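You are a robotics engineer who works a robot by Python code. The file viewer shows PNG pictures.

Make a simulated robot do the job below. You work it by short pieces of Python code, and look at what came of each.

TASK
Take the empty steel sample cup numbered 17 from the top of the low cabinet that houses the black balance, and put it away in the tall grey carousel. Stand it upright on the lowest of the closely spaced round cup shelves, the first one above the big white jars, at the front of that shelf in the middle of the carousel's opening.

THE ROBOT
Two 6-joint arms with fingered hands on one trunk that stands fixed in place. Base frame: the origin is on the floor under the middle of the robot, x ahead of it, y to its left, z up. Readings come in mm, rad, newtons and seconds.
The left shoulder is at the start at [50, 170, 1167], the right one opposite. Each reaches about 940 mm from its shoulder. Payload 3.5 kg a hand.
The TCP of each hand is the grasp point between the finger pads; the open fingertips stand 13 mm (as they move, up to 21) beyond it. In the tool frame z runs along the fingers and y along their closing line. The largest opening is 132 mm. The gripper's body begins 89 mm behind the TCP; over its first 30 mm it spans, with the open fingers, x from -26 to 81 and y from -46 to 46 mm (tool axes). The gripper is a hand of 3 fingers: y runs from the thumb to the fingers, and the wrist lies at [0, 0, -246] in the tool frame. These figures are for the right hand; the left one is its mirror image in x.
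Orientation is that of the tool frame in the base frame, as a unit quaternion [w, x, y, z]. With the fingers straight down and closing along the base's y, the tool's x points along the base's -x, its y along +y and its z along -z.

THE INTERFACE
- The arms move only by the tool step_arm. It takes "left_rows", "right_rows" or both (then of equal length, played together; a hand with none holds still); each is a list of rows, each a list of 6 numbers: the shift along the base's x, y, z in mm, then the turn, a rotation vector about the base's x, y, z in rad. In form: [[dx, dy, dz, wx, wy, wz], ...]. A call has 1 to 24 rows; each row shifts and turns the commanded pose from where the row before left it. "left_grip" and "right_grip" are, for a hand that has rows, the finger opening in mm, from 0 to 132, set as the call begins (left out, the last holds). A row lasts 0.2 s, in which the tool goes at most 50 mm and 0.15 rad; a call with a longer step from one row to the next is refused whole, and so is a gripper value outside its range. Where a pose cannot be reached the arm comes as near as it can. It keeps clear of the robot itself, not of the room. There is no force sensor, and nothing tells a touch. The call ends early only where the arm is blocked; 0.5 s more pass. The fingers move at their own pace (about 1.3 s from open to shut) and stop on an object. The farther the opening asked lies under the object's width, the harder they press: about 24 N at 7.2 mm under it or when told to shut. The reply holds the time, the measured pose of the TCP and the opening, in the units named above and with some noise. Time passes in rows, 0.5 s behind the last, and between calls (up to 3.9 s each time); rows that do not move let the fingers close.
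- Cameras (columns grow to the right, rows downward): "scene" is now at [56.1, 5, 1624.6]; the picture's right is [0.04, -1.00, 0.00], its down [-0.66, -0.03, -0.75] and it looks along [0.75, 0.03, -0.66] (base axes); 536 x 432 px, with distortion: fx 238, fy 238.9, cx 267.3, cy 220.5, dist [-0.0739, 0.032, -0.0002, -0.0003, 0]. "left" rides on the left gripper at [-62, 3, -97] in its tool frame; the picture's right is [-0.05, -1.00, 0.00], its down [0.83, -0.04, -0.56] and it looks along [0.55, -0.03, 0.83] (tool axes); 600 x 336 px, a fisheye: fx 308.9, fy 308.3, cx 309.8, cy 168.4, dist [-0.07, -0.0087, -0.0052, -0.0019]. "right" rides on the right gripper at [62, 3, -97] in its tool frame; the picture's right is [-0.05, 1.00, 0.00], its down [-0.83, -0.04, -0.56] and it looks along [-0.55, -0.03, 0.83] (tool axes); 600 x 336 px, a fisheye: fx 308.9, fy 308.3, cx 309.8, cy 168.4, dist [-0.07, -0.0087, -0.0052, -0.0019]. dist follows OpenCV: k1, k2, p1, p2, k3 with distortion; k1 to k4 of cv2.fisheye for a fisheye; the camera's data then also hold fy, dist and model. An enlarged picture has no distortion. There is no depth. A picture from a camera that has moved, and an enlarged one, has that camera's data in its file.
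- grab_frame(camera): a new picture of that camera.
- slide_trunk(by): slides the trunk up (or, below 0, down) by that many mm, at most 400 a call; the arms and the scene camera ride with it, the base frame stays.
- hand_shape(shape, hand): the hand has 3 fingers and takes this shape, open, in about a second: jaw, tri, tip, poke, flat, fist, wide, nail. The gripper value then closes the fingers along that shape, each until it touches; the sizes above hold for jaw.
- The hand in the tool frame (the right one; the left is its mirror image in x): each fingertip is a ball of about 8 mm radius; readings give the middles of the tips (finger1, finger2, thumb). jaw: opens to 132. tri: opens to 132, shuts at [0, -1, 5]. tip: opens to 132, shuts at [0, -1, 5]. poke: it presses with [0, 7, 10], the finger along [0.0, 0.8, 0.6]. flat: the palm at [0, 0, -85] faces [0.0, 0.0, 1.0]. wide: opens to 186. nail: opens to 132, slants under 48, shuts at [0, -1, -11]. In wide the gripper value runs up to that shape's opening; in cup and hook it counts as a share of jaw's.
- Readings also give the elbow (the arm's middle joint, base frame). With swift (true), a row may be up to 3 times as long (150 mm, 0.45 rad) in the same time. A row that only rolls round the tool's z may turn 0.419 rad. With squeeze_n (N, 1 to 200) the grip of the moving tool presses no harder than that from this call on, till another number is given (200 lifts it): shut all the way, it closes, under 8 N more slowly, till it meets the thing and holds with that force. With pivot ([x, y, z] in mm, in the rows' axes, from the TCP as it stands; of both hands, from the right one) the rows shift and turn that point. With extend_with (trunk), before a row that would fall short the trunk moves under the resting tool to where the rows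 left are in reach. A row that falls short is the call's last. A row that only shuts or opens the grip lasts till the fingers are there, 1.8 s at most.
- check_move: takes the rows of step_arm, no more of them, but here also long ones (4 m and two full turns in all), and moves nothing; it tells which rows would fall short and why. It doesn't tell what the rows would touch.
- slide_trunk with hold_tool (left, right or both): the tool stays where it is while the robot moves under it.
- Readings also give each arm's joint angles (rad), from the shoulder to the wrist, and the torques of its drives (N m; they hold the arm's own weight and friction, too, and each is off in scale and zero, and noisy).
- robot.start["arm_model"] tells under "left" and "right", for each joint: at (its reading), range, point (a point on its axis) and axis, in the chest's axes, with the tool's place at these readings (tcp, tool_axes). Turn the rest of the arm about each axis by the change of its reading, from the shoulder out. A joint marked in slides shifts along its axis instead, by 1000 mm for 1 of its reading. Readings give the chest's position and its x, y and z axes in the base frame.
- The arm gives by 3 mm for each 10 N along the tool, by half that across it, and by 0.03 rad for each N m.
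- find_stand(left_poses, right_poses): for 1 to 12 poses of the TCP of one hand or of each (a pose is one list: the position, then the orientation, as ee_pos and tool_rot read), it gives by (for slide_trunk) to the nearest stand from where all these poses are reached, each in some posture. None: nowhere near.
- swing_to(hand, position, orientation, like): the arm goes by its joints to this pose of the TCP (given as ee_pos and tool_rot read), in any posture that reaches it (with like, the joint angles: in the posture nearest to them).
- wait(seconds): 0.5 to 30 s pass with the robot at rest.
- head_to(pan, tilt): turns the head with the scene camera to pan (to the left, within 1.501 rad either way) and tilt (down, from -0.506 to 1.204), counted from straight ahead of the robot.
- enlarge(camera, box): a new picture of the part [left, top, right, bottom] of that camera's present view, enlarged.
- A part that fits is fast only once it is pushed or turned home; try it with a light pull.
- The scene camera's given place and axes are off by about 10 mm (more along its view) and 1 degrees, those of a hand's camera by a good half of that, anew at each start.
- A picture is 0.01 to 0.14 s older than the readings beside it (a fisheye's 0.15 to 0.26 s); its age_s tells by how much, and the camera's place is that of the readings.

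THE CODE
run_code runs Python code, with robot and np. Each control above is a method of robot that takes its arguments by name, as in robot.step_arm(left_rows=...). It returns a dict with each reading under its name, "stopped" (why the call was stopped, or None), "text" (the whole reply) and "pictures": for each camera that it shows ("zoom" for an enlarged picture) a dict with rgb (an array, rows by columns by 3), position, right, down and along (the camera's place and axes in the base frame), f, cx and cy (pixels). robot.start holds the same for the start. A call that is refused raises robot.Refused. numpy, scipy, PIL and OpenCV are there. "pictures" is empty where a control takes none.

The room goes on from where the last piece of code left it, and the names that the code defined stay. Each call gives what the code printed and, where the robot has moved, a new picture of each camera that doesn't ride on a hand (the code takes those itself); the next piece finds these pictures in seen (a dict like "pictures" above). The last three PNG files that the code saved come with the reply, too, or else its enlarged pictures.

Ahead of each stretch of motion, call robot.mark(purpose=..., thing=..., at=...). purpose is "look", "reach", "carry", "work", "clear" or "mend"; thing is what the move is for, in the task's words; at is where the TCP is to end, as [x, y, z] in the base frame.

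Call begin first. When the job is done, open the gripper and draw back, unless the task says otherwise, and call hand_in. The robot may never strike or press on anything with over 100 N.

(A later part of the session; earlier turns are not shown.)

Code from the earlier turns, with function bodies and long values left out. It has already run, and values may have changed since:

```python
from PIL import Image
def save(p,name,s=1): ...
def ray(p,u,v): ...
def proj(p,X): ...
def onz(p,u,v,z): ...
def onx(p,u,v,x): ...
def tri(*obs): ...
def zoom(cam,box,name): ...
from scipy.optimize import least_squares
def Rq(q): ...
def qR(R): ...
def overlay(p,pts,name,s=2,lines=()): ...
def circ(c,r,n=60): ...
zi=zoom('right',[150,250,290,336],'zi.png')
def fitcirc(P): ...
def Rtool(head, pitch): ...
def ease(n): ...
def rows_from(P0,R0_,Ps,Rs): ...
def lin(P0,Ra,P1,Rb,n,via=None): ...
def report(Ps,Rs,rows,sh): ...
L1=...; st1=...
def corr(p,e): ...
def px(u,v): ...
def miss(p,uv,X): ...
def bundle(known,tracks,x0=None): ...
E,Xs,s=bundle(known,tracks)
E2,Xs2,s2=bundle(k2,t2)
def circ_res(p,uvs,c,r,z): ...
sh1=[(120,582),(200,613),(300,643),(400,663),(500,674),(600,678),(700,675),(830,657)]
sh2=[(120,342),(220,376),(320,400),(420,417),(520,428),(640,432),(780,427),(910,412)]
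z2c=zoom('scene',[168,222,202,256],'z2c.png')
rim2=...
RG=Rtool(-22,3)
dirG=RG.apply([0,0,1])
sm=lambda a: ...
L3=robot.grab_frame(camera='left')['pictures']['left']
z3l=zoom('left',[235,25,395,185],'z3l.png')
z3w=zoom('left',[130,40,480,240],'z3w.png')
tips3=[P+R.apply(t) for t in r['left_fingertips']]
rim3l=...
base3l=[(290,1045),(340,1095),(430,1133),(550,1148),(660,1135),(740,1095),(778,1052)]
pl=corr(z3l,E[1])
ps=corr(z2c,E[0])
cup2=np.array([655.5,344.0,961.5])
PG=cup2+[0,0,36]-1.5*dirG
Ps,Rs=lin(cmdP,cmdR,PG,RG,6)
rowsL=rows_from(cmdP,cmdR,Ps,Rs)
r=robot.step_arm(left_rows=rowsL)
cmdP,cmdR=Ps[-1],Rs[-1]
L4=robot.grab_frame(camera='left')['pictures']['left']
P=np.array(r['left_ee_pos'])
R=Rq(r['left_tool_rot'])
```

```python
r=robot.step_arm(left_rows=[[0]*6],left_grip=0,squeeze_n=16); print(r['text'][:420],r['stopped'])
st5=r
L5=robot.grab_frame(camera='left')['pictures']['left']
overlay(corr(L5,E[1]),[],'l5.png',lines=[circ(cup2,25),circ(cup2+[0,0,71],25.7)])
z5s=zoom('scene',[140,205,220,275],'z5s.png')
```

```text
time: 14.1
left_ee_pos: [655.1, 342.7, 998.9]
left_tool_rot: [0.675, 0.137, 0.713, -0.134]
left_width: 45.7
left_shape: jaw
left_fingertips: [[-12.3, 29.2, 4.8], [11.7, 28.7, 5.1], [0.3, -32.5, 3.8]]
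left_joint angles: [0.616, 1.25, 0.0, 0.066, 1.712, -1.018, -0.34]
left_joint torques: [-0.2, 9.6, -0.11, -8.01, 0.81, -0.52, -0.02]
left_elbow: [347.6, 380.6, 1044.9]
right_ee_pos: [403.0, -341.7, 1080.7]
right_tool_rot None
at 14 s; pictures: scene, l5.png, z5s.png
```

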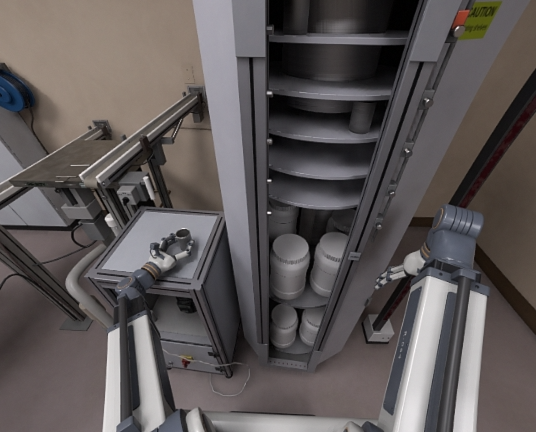

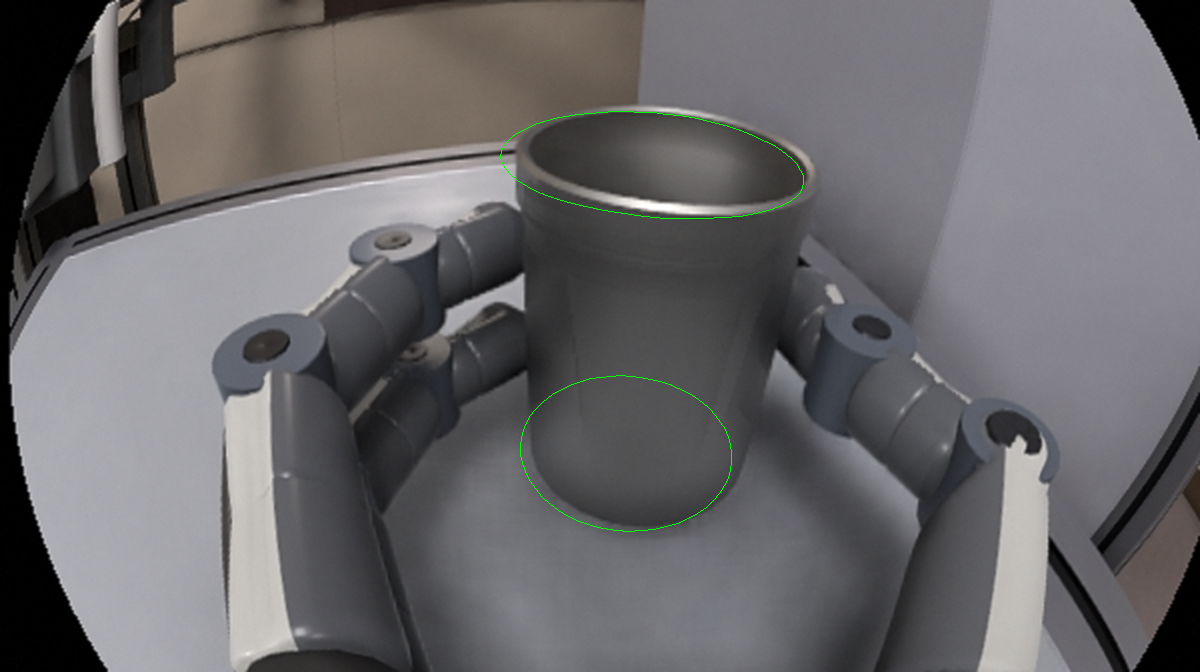

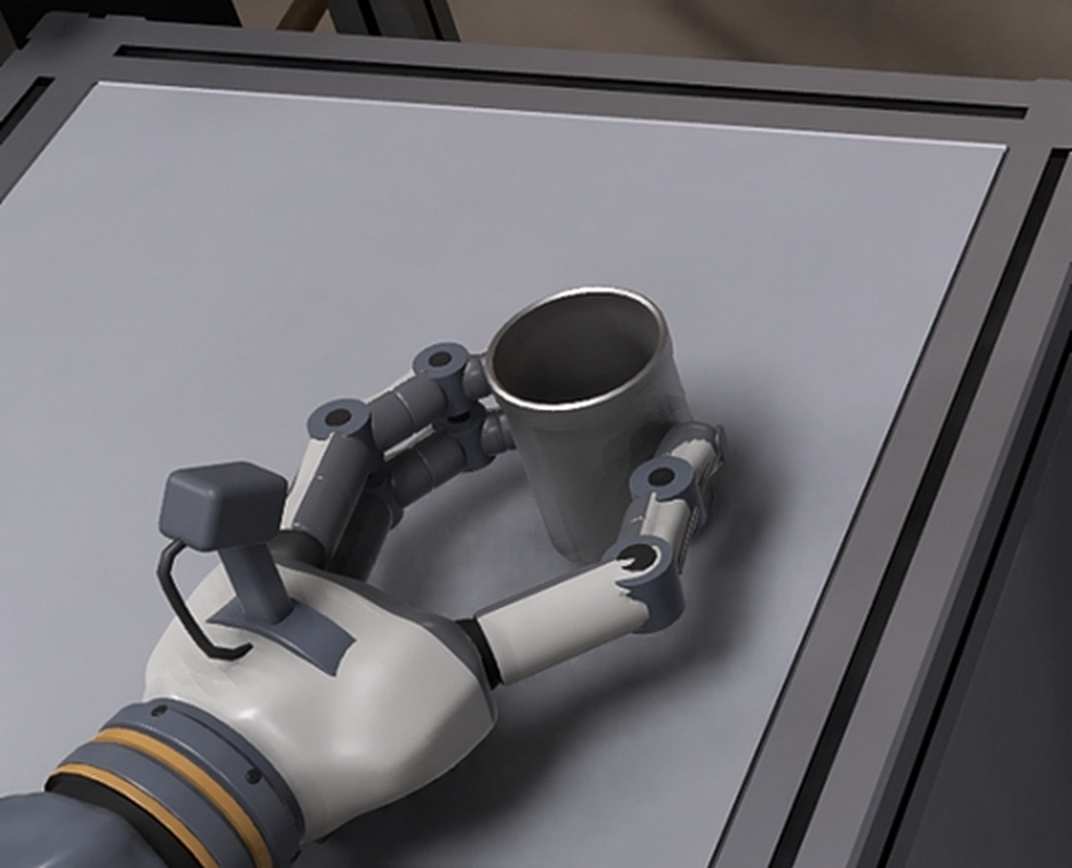

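```python
gz=st5['left_ee_pos'][2]-961.5; gcmd=cmdP[2]-961.5; print('TCP over cup base',gz,gcmd)
PU=np.array([654,344,1095.]); RU=Rtool(-20,3)
Ps,Rs=lin(cmdP,cmdR,PU,RU,6); rowsL=rows_from(cmdP,cmdR,Ps,Rs); report(Ps,Rs,rowsL,[50,170,1167])
robot.mark(purpose='carry',thing='steel sample cup 17',at=PU.tolist())
r=robot.step_arm(left_rows=rowsL); print(r['text'][:250],r['stopped'])
cmdP,cmdR=PU,RU; st6=r
L6=robot.grab_frame(camera='left')['pictures']['left']; save(L6,'l6.png',2)
zs6=zoom('scene',[255,125,385,230],'zs6.png')
if r['left_width']>40 and not r['stopped']:
    r=robot.slide_trunk(by=-200,hold_tool='left'); print(r['text']); st7=r
    L7=robot.grab_frame(camera='left')['pictures']['left']; save(L7,'l7.png',2)
```

```text
TCP over cup base 37.39999999999998 36.07850393436445
[ 654.  345. 1008.] wrist [ 426.  436. 1021.] L 483 el -18 bend 58 step 10 0.004
[ 654.  344. 1025.] wrist [ 425.  434. 1038.] L 477 el -16 bend 57 step 17 0.006
[ 654.  344. 1046.] wrist [ 425.  432. 1059.] L 470 el -13 bend 56 step 21 0.007
[ 654.  344. 1067.] wrist [ 424.  430. 1080.] L 464 el -11 bend 55 step 21 0.007
[ 654.  344. 1085.] wrist [ 423.  429. 1098.] L 460 el -9 bend 55 step 17 0.006
[ 654.  344. 1095.] wrist [ 423.  428. 1108.] L 458 el -7 bend 55 step 10 0.004
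time: 15.8
left_ee_pos: [654.4, 343.3, 1095.9]
left_tool_rot: [0.677, 0.125, 0.715, -0.12]
left_width: 45.3
left_shape: jaw
left_fingertips: [[-12.3, 29.2, 4.8], [11.7, 28.7, 5.1], [0.3, -32.5, 3.8]]
left_joint angles: [0.604, 1.449, 0.0, 0.035, 1.59 None
time: 19.4
left_ee_pos: [655.6, 342.9, 1096.9]
left_tool_rot: [0.678, 0.125, 0.715, -0.119]
left_width: 45.3
left_shape: jaw
left_fingertips: [[-12.3, 29.2, 4.8], [11.7, 28.7, 5.1], [0.3, -32.5, 3.8]]
left_joint angles: [0.602, 1.883, 0.0, 0.056, 1.297, -1.005, 0.41]
left_joint torques: [-0.37, 9.96, -0.09, 7.45, 1.24, 0.49, -0.05]
left_elbow: [341.8, 370.0, 1081.1]
right_ee_pos: [403.3, -342.1, 881.8]
right_tool_rot: [-0.003, 0.223, 0.975, 0.0]
right_width: 131.8
right_shape: jaw
right_fingertips: [[12.5, 74.7, 4.6], [-12.5, 73.5, 4.4], [-0.5, -75.1, 4.6]]
right_joint angles: [0.454, 1.963, 0.0, 0.005, 0.0, -1.967, -1.576]
right_joint torques: [0.17, 9.39, -0.97, 9.34, 0.02, 0.13, -0.06]
right_elbow: [319.5, -301.4, 1091.2]
trunk travel left (down, up): [-452.0, 258.0]
chest position: [1.4, -0.2, 965.0]
chest axes: [[1.0, 0.0, -0.0007], [0.0, 1.0, -0.0002], [0.0007, 0.0002, 1.0]]
head pan, tilt: [0.044, 0.726]
at 19 s; pictures: scene, l6.png, zs6.png, l7.png
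```

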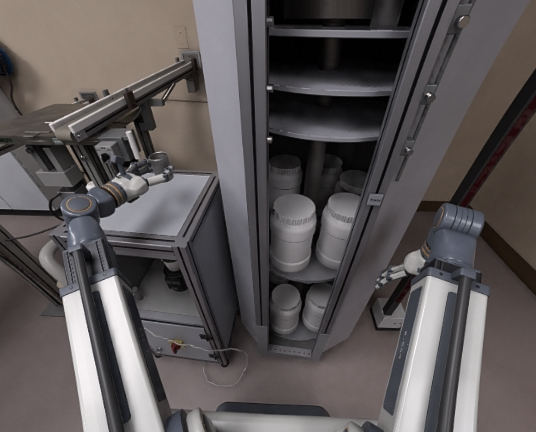

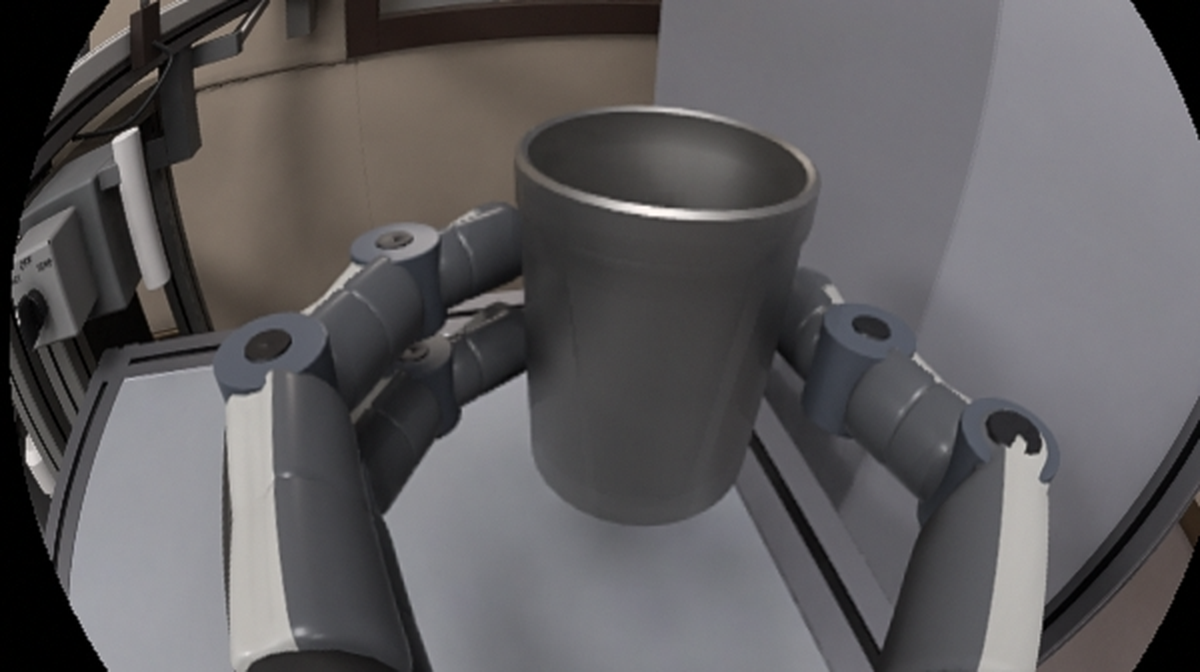

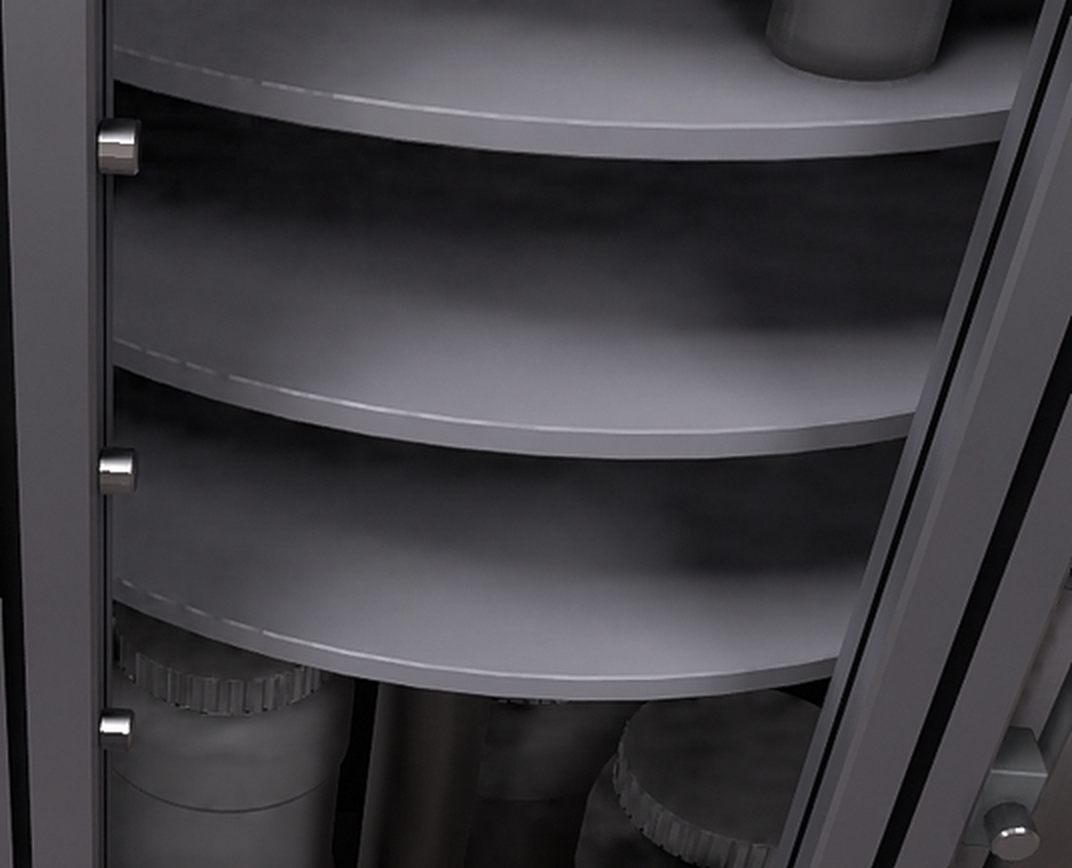

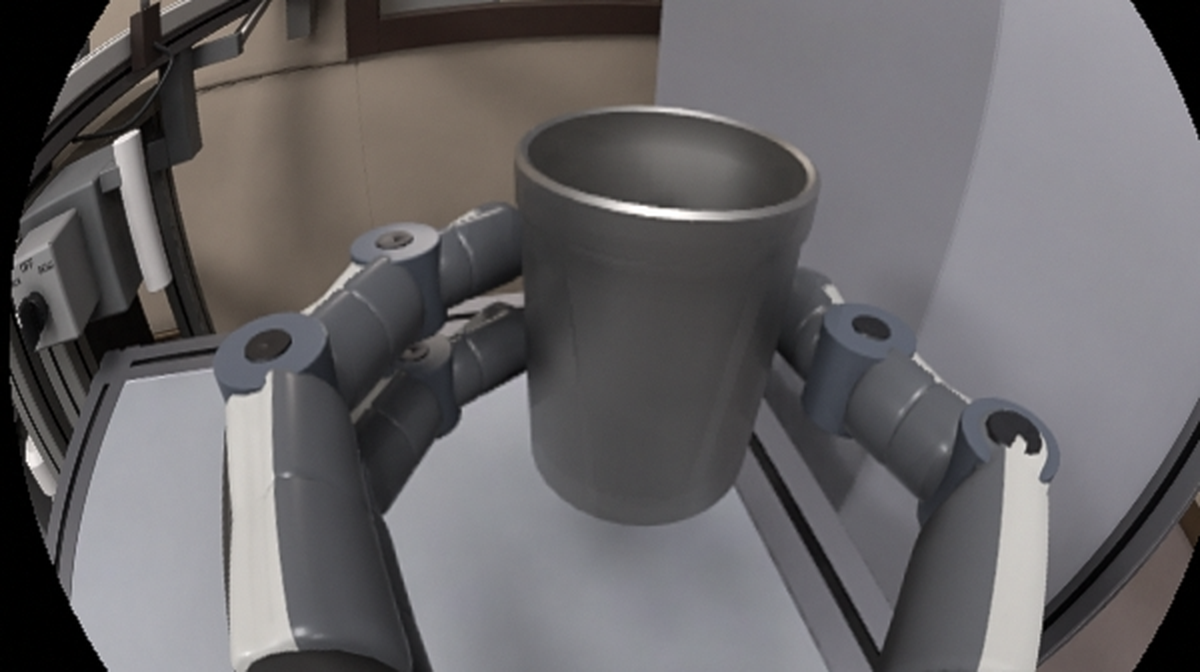

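```python
zs7=zoom('scene',[250,15,430,165],'zs7.png')
zt7=zoom('scene',[245,65,405,165],'zt7.png')
zu7=zoom('scene',[245,130,415,270],'zu7.png')
for p in (zs6,zs7): print({k:v for k,v in p.items() if k!='rgb'})
```

```text
{'position': array([  56.4,    4.5, 1624.6]), 'right': array([ 0.044 , -0.999 ,  0.0001]), 'down': array([-0.6642, -0.0294, -0.747 ]), 'along': array([ 0.7463,  0.0328, -0.6648]), 'f': 957.1, 'cx': 50.0, 'cy': 393.8, 'age_s': 0.106}
{'position': array([  56.1,    4.4, 1423.7]), 'right': array([ 0.044 , -0.999 ,  0.0001]), 'down': array([-0.6641, -0.0294, -0.747 ]), 'along': array([ 0.7463,  0.0328, -0.6648]), 'f': 653.4, 'cx': 59.2, 'cy': 586.3, 'age_s': 0.104}
at 19 s; pictures: zs7.png, zt7.png, zu7.png
```

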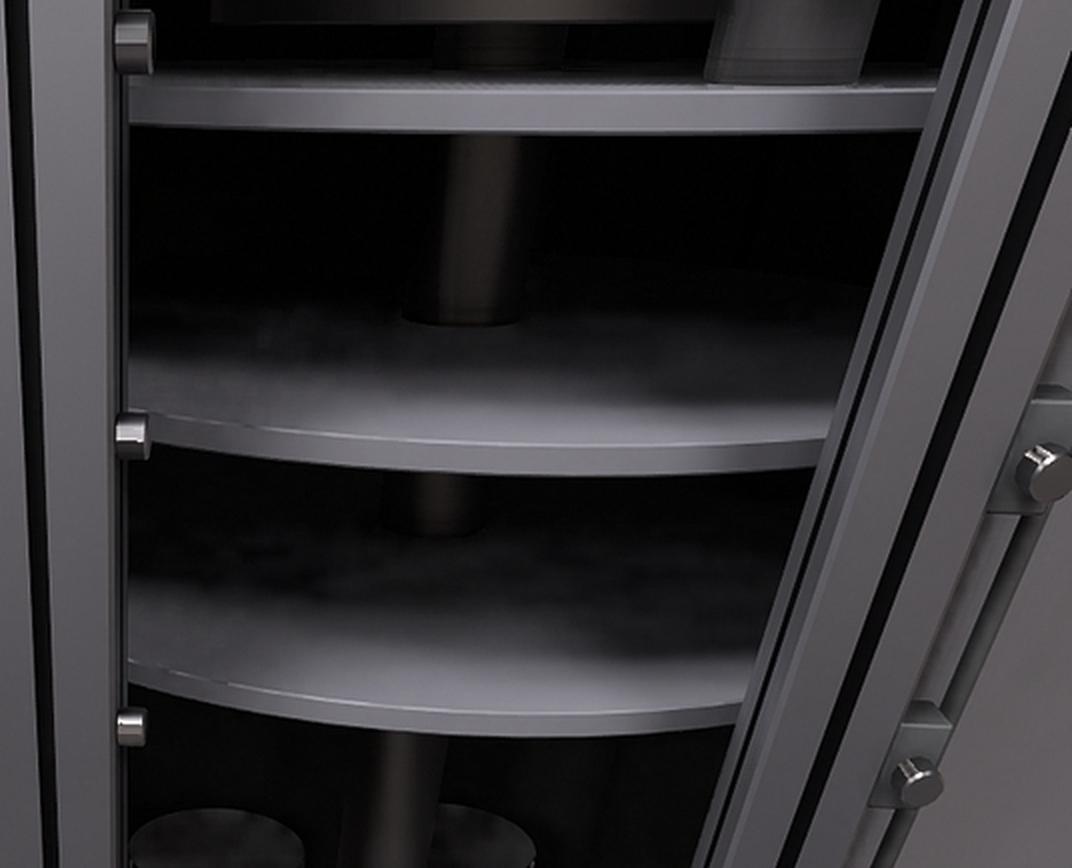

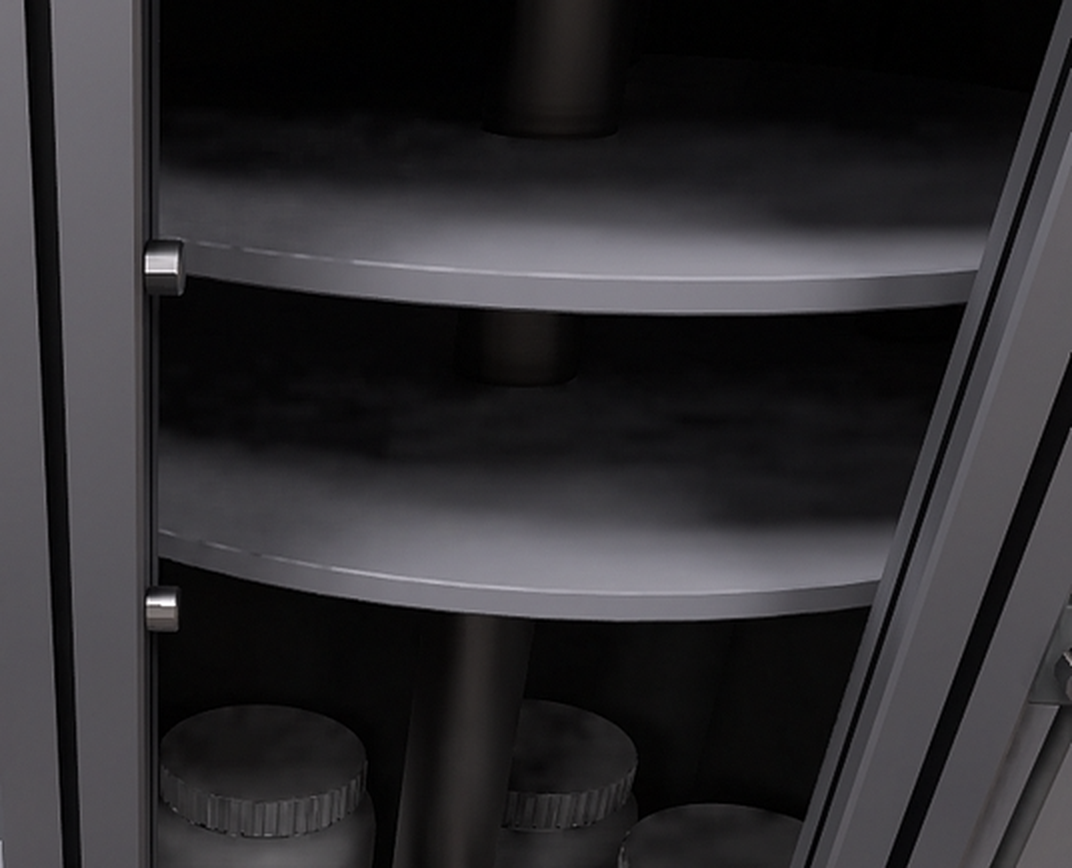

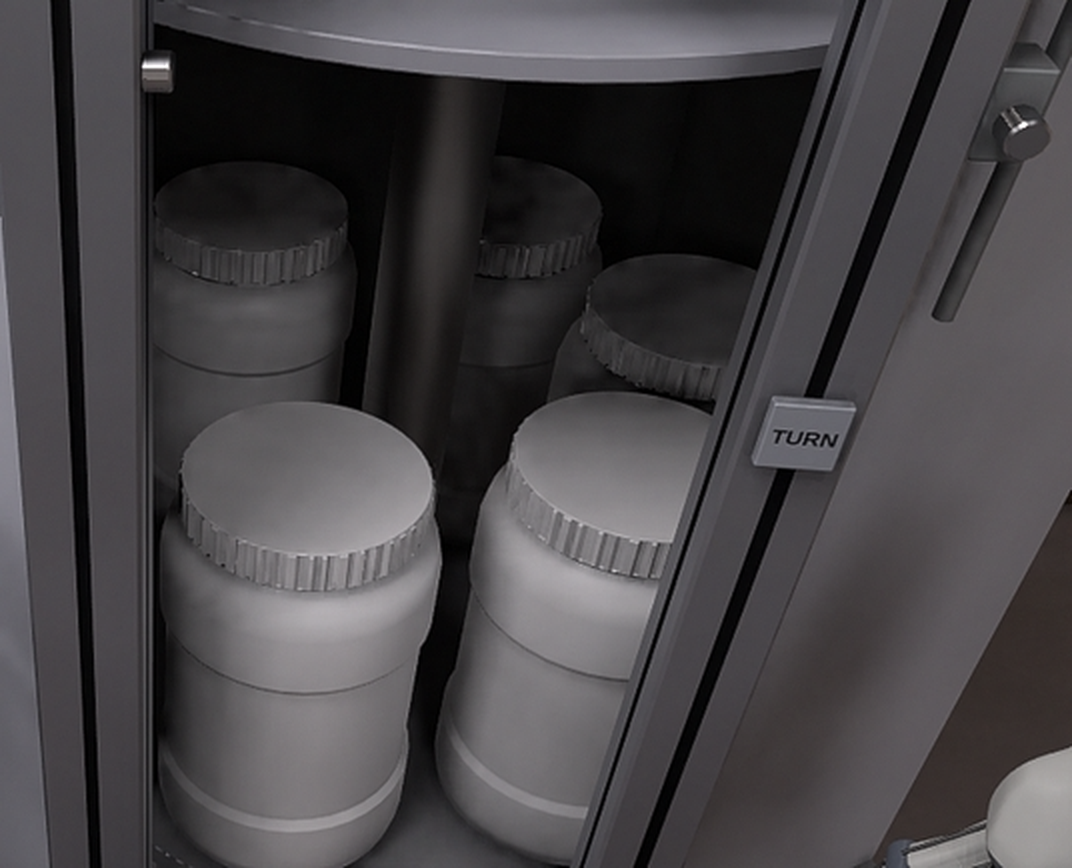

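```python
from scipy.ndimage import gaussian_filter
def bottom_edge(p,guess,w=8):
    g=gaussian_filter(p['rgb'].astype(float).mean(2),(0.6,1.5)); out=[]
    us=np.array([a for a,b in guess]);vs=np.array([b for a,b in guess])
    for u in np.arange(us[0],us[-1],30):
        v=np.interp(u,us,vs); c=int(round((u+.5)/2-.5)); r0=int(round(v/2))
        col=g[r0-w:r0+w+1,c]; d=-np.gradient(col); i=int(np.argmax(d[1:-1]))+1
        off=0.5*(d[i-1]-d[i+1])/(d[i-1]-2*d[i]+d[i+1])
        out.append(((c+.5)*2-.5,(r0-w+i+off+.5)*2-.5))
    return out
b61=bottom_edge(zs6,[(130,605),(300,665),(500,696),(600,701),(700,697),(810,683)],5)
b62=bottom_edge(zs6,[(130,370),(320,425),(520,455),(640,460),(780,455),(890,440)],5)
b63=bottom_edge(zs6,[(150,90),(320,125),(560,156),(700,160),(860,156),(985,145)],5)
b71=bottom_edge(zt7,[(170,560),(300,590),(450,612),(620,621),(750,618),(860,609)],5)
b72=bottom_edge(zt7,[(200,277),(350,298),(500,311),(650,316),(800,314),(955,305)],5)
b73=bottom_edge(zs7,[(160,125),(500,135),(900,130)],5)
t71=[(175,532),(250,552),(350,570),(450,584),(550,592),(650,594),(750,591),(870,580)]
t72=[(200,243),(330,259),(430,269),(550,277),(650,279),(800,278),(970,270)]
def fit_sh(e):
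    p6=corr(zs6,e);p7=corr(zt7,e);p7b=corr(zs7,e)
    def f(x):
        c,r_,z,d,t=x[:2],x[2],x[3],x[4],x[5]
        def cr(p,uv,zz):
            Pp=np.array([onz(p,*px(u,v),zz) for u,v in uv]); dd=np.hypot(Pp[:,0]-c[0],Pp[:,1]-c[1])-r_
            return dd*(p['position'][2]-zz)/np.linalg.norm(Pp-p['position'],axis=1)
        return np.r_[cr(p6,b61,z-t),cr(p6,b62,z+d-t),cr(p6,b63,z+2*d-t),cr(p7,b71,z-t),cr(p7,b72,z+d-t),cr(p6,sh1,z),cr(p6,sh2,z+d),cr(p7,t71,z),cr(p7,t72,z+d)]
    s=least_squares(f,[860,-125,270,1216,98,10]);return s.x,s.fun
for e in (E[0],E2[0],np.zeros(6)):
    x,fn=fit_sh(e);print(x.round(1),'front',round(x[0]-x[2],1),fn.std().round(2))
p6=corr(zs6,E[0]);p7=corr(zs7,E[0])
print('pins',[tri((p6,*px(*a)),(p7,*px(*b))) for a,b in [((116,728),(131,727)),((118,470),(133,435)),((120,146),(135,42))]])
print('knob',tri((p6,*px(1012,838)),(p7,*px(921,787))))
print('TURN',tri((corr(zu7,E[0]),*px(754,466)),(corr(zi,E[2]),*px(865,570))),tri((corr(zu7,E[0]),*px(835,471)),(corr(zi,E[2]),*px(425,557))))
```

```text
[ 869.8 -133.8  273.9 1212.4   98.9    9.6] front 595.9 0.15
[ 868.6 -133.7  273.7 1213.7   98.9    9.6] front 595.0 0.14
[ 866.2 -136.3  275.5 1206.9   98.9    9.6] front 590.7 0.2
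pins [(array([ 547.2,   25.1, 1224.6]), [0.1, 0.1]), (array([ 546.2,   24.6, 1324.4]), [0.1, 0.1]), (array([ 546. ,   24.4, 1423.1]), [0.1, 0.1])]
knob (array([ 504.5, -253.6, 1225. ]), [0.4, 0.4])
TURN (array([ 503.5, -204.5, 1092.3]), [0.1, 0.1]) (array([ 511.6, -238.6, 1085.4]), [1.0, 1.0])
at 19 s; pictures: none, as the robot has not moved
```

```python
zsh=1212.8; C=np.array([869.3,-133.8]); Rsh=273.8
oc=fitcirc(np.array([onz(p6,*px(u,v),zsh+198) for u,v in [(768,38),(790,62),(830,77),(870,80),(910,75),(935,62)]])); print('other cup',oc,'from edge',Rsh-np.linalg.norm(oc[0]-C))
pt=corr(zt7,E[0])
print('pole',fitcirc(np.array([onz(pt,*px(u,v),zsh+99) for u,v in [(482,125),(510,135),(550,139),(595,137),(618,128)]])))
for x in (522,527,532): print('Lpost',x,[onx(pt,*px(u,v),x).round(1) for u,v in [(2,400),(137,400),(147,400)]])
for x in (502,507,512): print('Rpost',x,[onx(pt,*px(u,v),x).round(1) for u,v in [(925,560),(937,560),(1060,560)]])
print('rear inner edges',onx(pt,*px(158,400),567).round(1),onx(pt,*px(886,560),547).round(1))
from scipy.interpolate import CubicSpline
W=np.array([[654,344,1095,-20],[645,338,1160,-2],[608,300,1228,24],[535,218,1254,42],[478,120,1257,42],[466,22,1257,27],[482,-58,1257,11],[515,-89,1257,3]],float)
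dd=np.r_[0,np.cumsum(np.sqrt((np.diff(W[:,:3],axis=0)**2).sum(1)+(np.diff(W[:,3])*3)**2))]
from scipy.interpolate import PchipInterpolator
cs=CubicSpline(dd,W,bc_type='natural'); zi_=PchipInterpolator(dd,W[:,2])
tt=ease(24)*dd[-1]; Q=cs(tt); Q[:,2]=zi_(tt)
Ps=[q[:3] for q in Q]; Rs=[Rtool(q[3],3) for q in Q]
rowsL=rows_from(cmdP,cmdR,Ps,Rs); report(Ps,Rs,rowsL,[50,170,966])
def seg(p,a,b):
    a=np.array(a,float);b=np.array(b,float);t=np.clip((p-a)@(b-a)/((b-a)@(b-a)),0,1);return np.linalg.norm(p-a-t*(b-a))
wall=[[880,185],[712,198],[590,90],[535,84],[526,30],[566,18]]; wallR=[[546,-203],[505,-199],[495,-265],[680,-430]]
out=np.array([[0,0,26],[0,20,18],[0,-20,18],[0,42,5],[0,-44,5],[0,58,-18],[0,-60,-18],[0,68,-47],[0,-68,-47],[0,48,-100],[0,-48,-100],[0,45,-246],[0,-45,-246]])
for Pp,Rr in zip(Ps,Rs):
    F=(Pp+Rr.apply(out))[:,:2]; print(round(min(seg(f,a,b) for w in (wall,wallR) for a,b in zip(w,w[1:]) for f in F)),end=' ')
print(robot.check_move(left_rows=rowsL)['text'])
```

```text
other cup (array([ 655.5, -194.3]), np.float64(24.3), np.float64(0.63)) from edge 51.60483803646855
pole (array([ 871.5, -134.6]), np.float64(29.6), np.float64(0.55))
Lpost 522 [array([ 522. ,   69.8, 1295.3]), array([ 522. ,   31.3, 1295.6]), array([ 522. ,   28.4, 1295.7])]
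Lpost 527 [array([ 527. ,   70.4, 1293.8]), array([ 527. ,   31.5, 1294.2]), array([ 527. ,   28.7, 1294.2])]
Lpost 532 [array([ 532. ,   71.1, 1292.4]), array([ 532. ,   31.8, 1292.8]), array([ 532. ,   28.9, 1292.8])]
Rpost 502 [array([ 502. , -193.2, 1260.8]), array([ 502. , -196.5, 1260.9]), array([ 502. , -230.5, 1261.3])]
Rpost 507 [array([ 507. , -195.4, 1259. ]), array([ 507. , -198.8, 1259. ]), array([ 507. , -233.2, 1259.5])]
Rpost 512 [array([ 512. , -197.7, 1257.1]), array([ 512. , -201.1, 1257.1]), array([ 512. , -235.9, 1257.6])]
rear inner edges [ 567.    27.1 1282.9] [ 547.  -201.5 1243.8]
[ 653.  344. 1105.] wrist [ 419.  417. 1118.] L 469 el 19 bend 55 step 10 0.045
[ 652.  343. 1119.] wrist [ 413.  402. 1132.] L 462 el 21 bend 52 step 14 0.06
[ 650.  342. 1135.] wrist [ 408.  383. 1148.] L 454 el 24 bend 48 step 16 0.075
[ 647.  340. 1152.] wrist [ 402.  359. 1165.] L 446 el 27 bend 43 step 18 0.091
[ 642.  335. 1171.] wrist [ 396.  328. 1184.] L 439 el 30 bend 39 step 20 0.106
[ 635.  328. 1191.] wrist [ 392.  291. 1204.] L 434 el 33 bend 38 step 23 0.121
[ 624.  317. 1211.] wrist [ 388.  249. 1224.] L 432 el 37 bend 40 step 25 0.129
[ 610.  302. 1227.] wrist [ 384.  205. 1240.] L 433 el 39 bend 45 step 26 0.129
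[ 591.  282. 1238.] wrist [ 379.  159. 1250.] L 435 el 41 bend 53 step 29 0.119
[ 570.  259. 1247.] wrist [ 371.  115. 1259.] L 438 el 42 bend 61 step 33 0.102
[ 546.  232. 1253.] wrist [ 359.   72. 1266.] L 441 el 43 bend 69 step 36 0.079
[ 522.  201. 1255.] wrist [ 344.   33. 1268.] L 443 el 43 bend 76 step 39 0.049
[ 501.  169. 1256.] wrist [ 325.   -3. 1269.] L 444 el 43 bend 82 step 39 0.016
[ 484.  135. 1257.] wrist [ 304.  -33. 1270.] L 445 el 43 bend 86 step 38 0.019
[ 473.  102. 1257.] wrist [ 285.  -56. 1270.] L 446 el 43 bend 88 step 35 0.054
[ 468.   69. 1257.] wrist [ 267.  -73. 1270.] L 446 el 43 bend 87 step 33 0.081
[ 466.   38. 1257.] wrist [ 253.  -85. 1270.] L 446 el 43 bend 86 step 31 0.094
[ 466.    9. 1257.] wrist [ 243.  -93. 1270.] L 446 el 43 bend 84 step 30 0.096
[ 468.  -18. 1257.] wrist [ 236. -100. 1270.] L 447 el 43 bend 81 step 27 0.09
[ 473.  -41. 1257.] wrist [ 236. -104. 1270.] L 449 el 43 bend 78 step 23 0.081
[ 483.  -59. 1257.] wrist [ 241. -105. 1270.] L 452 el 42 bend 75 step 20 0.069
[ 495.  -72. 1257.] wrist [ 251. -104. 1270.] L 456 el 42 bend 71 step 18 0.057
[ 506.  -82. 1257.] wrist [ 261. -103. 1270.] L 460 el 41 bend 68 step 15 0.045
[ 515.  -89. 1257.] wrist [ 270. -102. 1270.] L 463 el 41 bend 66 step 11 0.033
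122 121 119 116 113 108 101 94 86 77 57 35 21 22 28 29 34 38 52 62 66 68 57 49 every row is in reach
left fingertips at the last pose, as now bent (base frame): [[519.0, -61.0, 1271.0], [518.0, -62.0, 1247.0], [521.0, -122.0, 1259.0]]
at 19 s; pictures: scene
```

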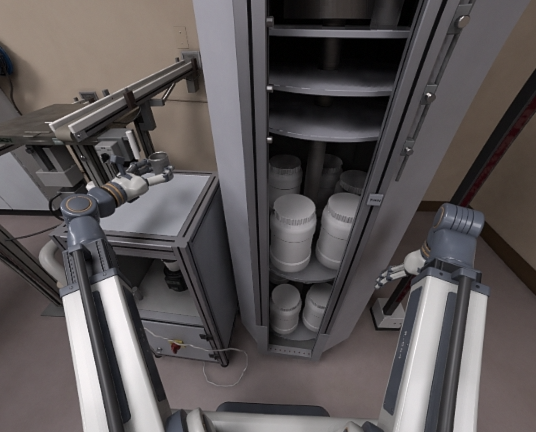

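```python
W=np.array([[654,344,1095,-20],[645,340,1160,-2],[606,305,1228,25],[520,228,1254,46],[460,125,1257,46],[452,22,1257,30],[478,-62,1257,12],[538,-92,1257,0]],float)
dd=np.r_[0,np.cumsum(np.sqrt((np.diff(W[:,:3],axis=0)**2).sum(1)+(np.diff(W[:,3])*3)**2))]
cs=CubicSpline(dd,W,bc_type='natural'); zi_=PchipInterpolator(dd,W[:,2])
tt=ease(24)*dd[-1]; Q=cs(tt); Q[:,2]=zi_(tt)
Ps=[q[:3] for q in Q]; Rs=[Rtool(q[3],3) for q in Q]
rowsL=rows_from(cmdP,cmdR,Ps,Rs); report(Ps,Rs,rowsL,[50,170,966])
cl=[round(min(seg(f,a,b) for w in (wall,wallR) for a,b in zip(w,w[1:]) for f in (Pp+Rr.apply(out))[:,:2])) for Pp,Rr in zip(Ps,Rs)]; print(cl)
ck=robot.check_move(left_rows=rowsL)['text']; print(ck)
if 'every row is in reach' in ck and min(cl)>=30:
    robot.mark(purpose='carry',thing='steel sample cup 17',at=Ps[-1].tolist())
    r=robot.step_arm(left_rows=rowsL); print(r['text'],r['stopped'])
    cmdP,cmdR=Ps[-1],Rs[-1]; st8=r
    P=np.array(r['left_ee_pos']);R=Rq(r['left_tool_rot']); print(cmdP,np.degrees((R*cmdR.inv()).as_rotvec()))
    L8=robot.grab_frame(camera='left')['pictures']['left']
    def arc(z,r_=Rsh):
        t=np.radians(np.linspace(140,205,50)); return np.stack([C[0]+r_*np.cos(t),C[1]+r_*np.sin(t),z+0*t],1)
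    overlay(corr(L8,E[1]),[],'l8.png',lines=[arc(zsh),arc(zsh+99-9.6),arc(zsh+99)])
    z8s=zoom('scene',[250,50,430,195],'z8s.png')
```

```text
[ 653.  344. 1106.] wrist [ 418.  417. 1119.] L 469 el 19 bend 55 step 11 0.048
[ 652.  344. 1121.] wrist [ 413.  401. 1134.] L 462 el 21 bend 51 step 15 0.065
[ 649.  343. 1138.] wrist [ 407.  381. 1151.] L 454 el 24 bend 47 step 17 0.082
[ 646.  341. 1156.] wrist [ 401.  354. 1169.] L 445 el 27 bend 42 step 19 0.099
[ 640.  336. 1176.] wrist [ 395.  321. 1189.] L 438 el 31 bend 39 step 21 0.117
[ 631.  328. 1198.] wrist [ 390.  280. 1211.] L 433 el 34 bend 38 step 25 0.132
[ 618.  316. 1218.] wrist [ 386.  235. 1231.] L 433 el 38 bend 41 step 26 0.141
[ 600.  300. 1231.] wrist [ 382.  188. 1244.] L 433 el 40 bend 48 step 27 0.141
[ 577.  282. 1241.] wrist [ 375.  142. 1254.] L 435 el 41 bend 57 step 32 0.131
[ 550.  259. 1249.] wrist [ 365.   97. 1262.] L 438 el 43 bend 67 step 36 0.111
[ 522.  231. 1254.] wrist [ 351.   55. 1267.] L 441 el 43 bend 75 step 40 0.081
[ 497.  198. 1255.] wrist [ 333.   15. 1268.] L 442 el 43 bend 83 step 42 0.043
[ 475.  162. 1257.] wrist [ 311.  -22. 1269.] L 444 el 43 bend 88 step 42 0.001
[ 460.  124. 1257.] wrist [ 289.  -52. 1270.] L 446 el 43 bend 91 step 40 0.04
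[ 452.   88. 1257.] wrist [ 269.  -75. 1270.] L 447 el 43 bend 92 step 37 0.077
[ 451.   53. 1257.] wrist [ 251.  -90. 1270.] L 448 el 43 bend 91 step 35 0.1
[ 452.   20. 1257.] wrist [ 238. -102. 1270.] L 449 el 43 bend 88 step 34 0.11
[ 456.  -12. 1257.] wrist [ 230. -110. 1270.] L 451 el 42 bend 85 step 32 0.108
[ 463.  -39. 1257.] wrist [ 229. -114. 1270.] L 453 el 42 bend 81 step 28 0.1
[ 476.  -60. 1257.] wrist [ 236. -113. 1270.] L 455 el 42 bend 77 step 24 0.088
[ 493.  -73. 1257.] wrist [ 250. -109. 1270.] L 458 el 42 bend 72 step 21 0.074
[ 510.  -82. 1257.] wrist [ 266. -103. 1270.] L 462 el 41 bend 68 step 20 0.061
[ 526.  -88. 1257.] wrist [ 281.  -97. 1270.] L 465 el 41 bend 64 step 17 0.049
[ 538.  -92. 1257.] wrist [ 292.  -92. 1270.] L 469 el 40 bend 61 step 13 0.036
[123, 121, 120, 117, 114, 108, 101, 96, 90, 78, 64, 39, 37, 42, 45, 47, 51, 56, 68, 72, 67, 56, 48, 41]
every row is in reach
left fingertips at the last pose, as now bent (base frame): [[543.0, -65.0, 1270.0], [542.0, -65.0, 1247.0], [542.0, -126.0, 1259.0]]
time: 25.2
left_ee_pos: [537.4, -95.3, 1258.2]
left_tool_rot: [0.689, -0.002, 0.725, 0.003]
left_width: 45.0
left_shape: jaw
left_fingertips: [[-12.3, 29.2, 4.8], [11.7, 27.2, 5.3], [0.3, -32.5, 3.8]]
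left_joint angles: [-0.833, 2.278, 0.0, 0.052, -1.004, -1.077, 2.267]
left_joint torques: [-0.36, 7.81, -0.04, 16.22, -0.91, 0.95, 0.02]
left_elbow: [237.8, -39.7, 1205.1]
right_ee_pos: [402.4, -342.6, 878.7]
right_tool_rot: [-0.003, 0.223, 0.975, 0.001]
right_width: 131.8
right_shape: jaw
right_fingertips: [[12.5, 74.7, 4.6], [-12.5, 73.5, 4.4], [-0.5, -75.1, 4.6]]
right_joint angles: [0.454, 1.962, 0.0, 0.005, 0.0, -1.967, -1.576]
right_joint torques: [0.15, 9.82, -0.93, 9.3, 0.02, 0.03, -0.03]
right_elbow: [319.5, -301.4, 1091.2]
left joints allow a turn about the tool's z of: [5.236, -0.698]
trunk travel left (down, up): [-452.0, 258.0]
chest position: [-0.1, -0.2, 966.0]
chest axes: [[1.0, 0.0, -0.0006], [0.0, 1.0, 0.0006], [0.0006, -0.0006, 1.0]]
head pan, tilt: [0.044, 0.726] None
[ 538.  -92. 1257.] [ 0.0916 -0.0832  0.4028]
at 25 s; pictures: scene, l8.png, z8s.png
```

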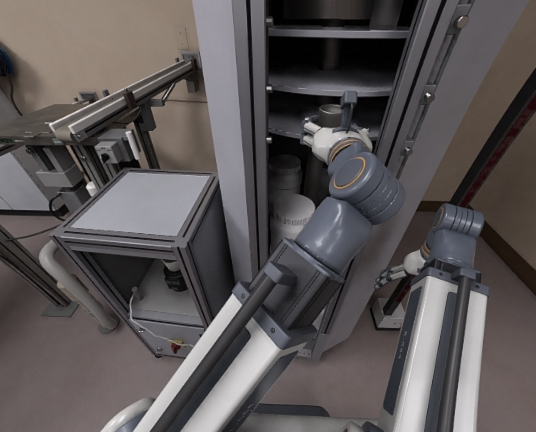

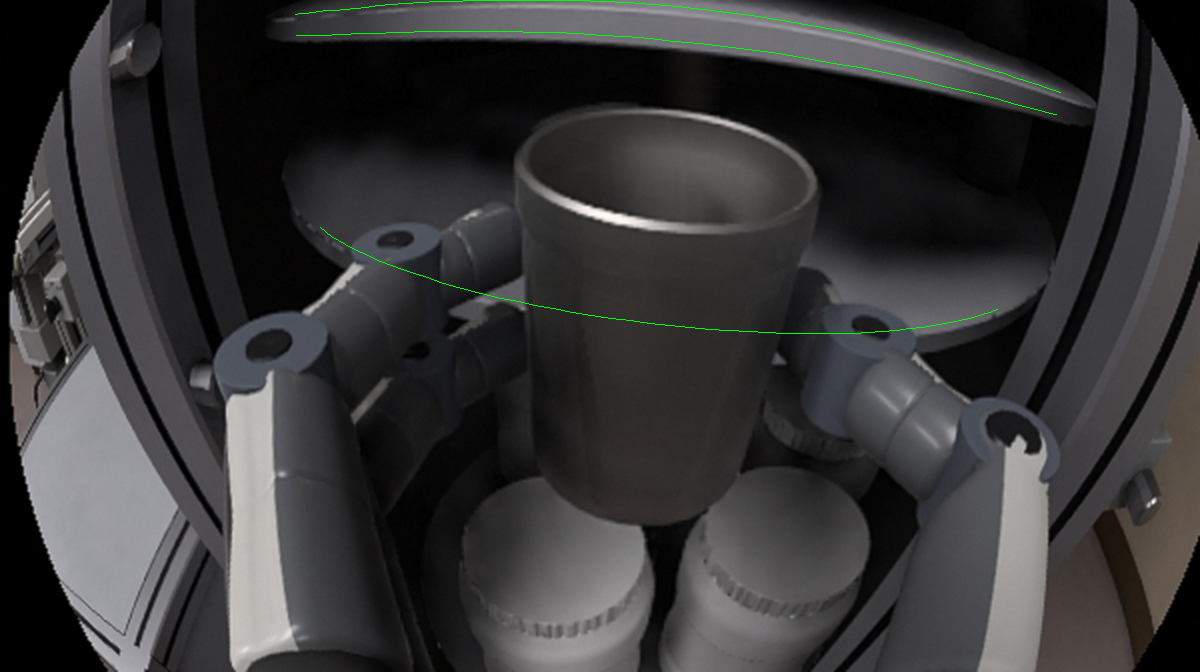

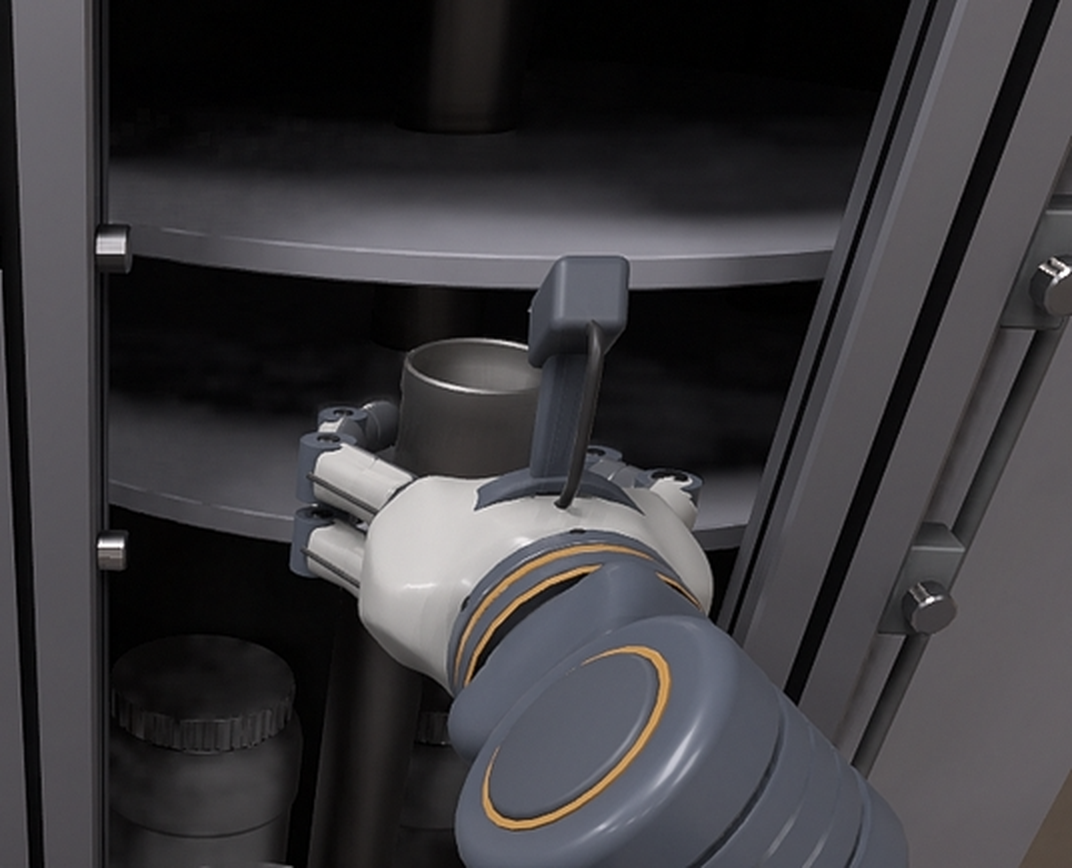

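```python
z8l=zoom('left',[225,40,445,275],'z8l.png')
z8w=zoom('left',[130,0,550,200],'z8w.png')
L8b=robot.grab_frame(camera='left')['pictures']['left']
a=np.hstack([p['rgb'][30:285,230:440] for p in (L5,L7,L8b)]); Image.fromarray(a).resize((a.shape[1]*2,a.shape[0]*2),Image.LANCZOS).save('cmp.png')
```

```text
at 25 s; pictures: z8l.png, z8w.png, cmp.png
```

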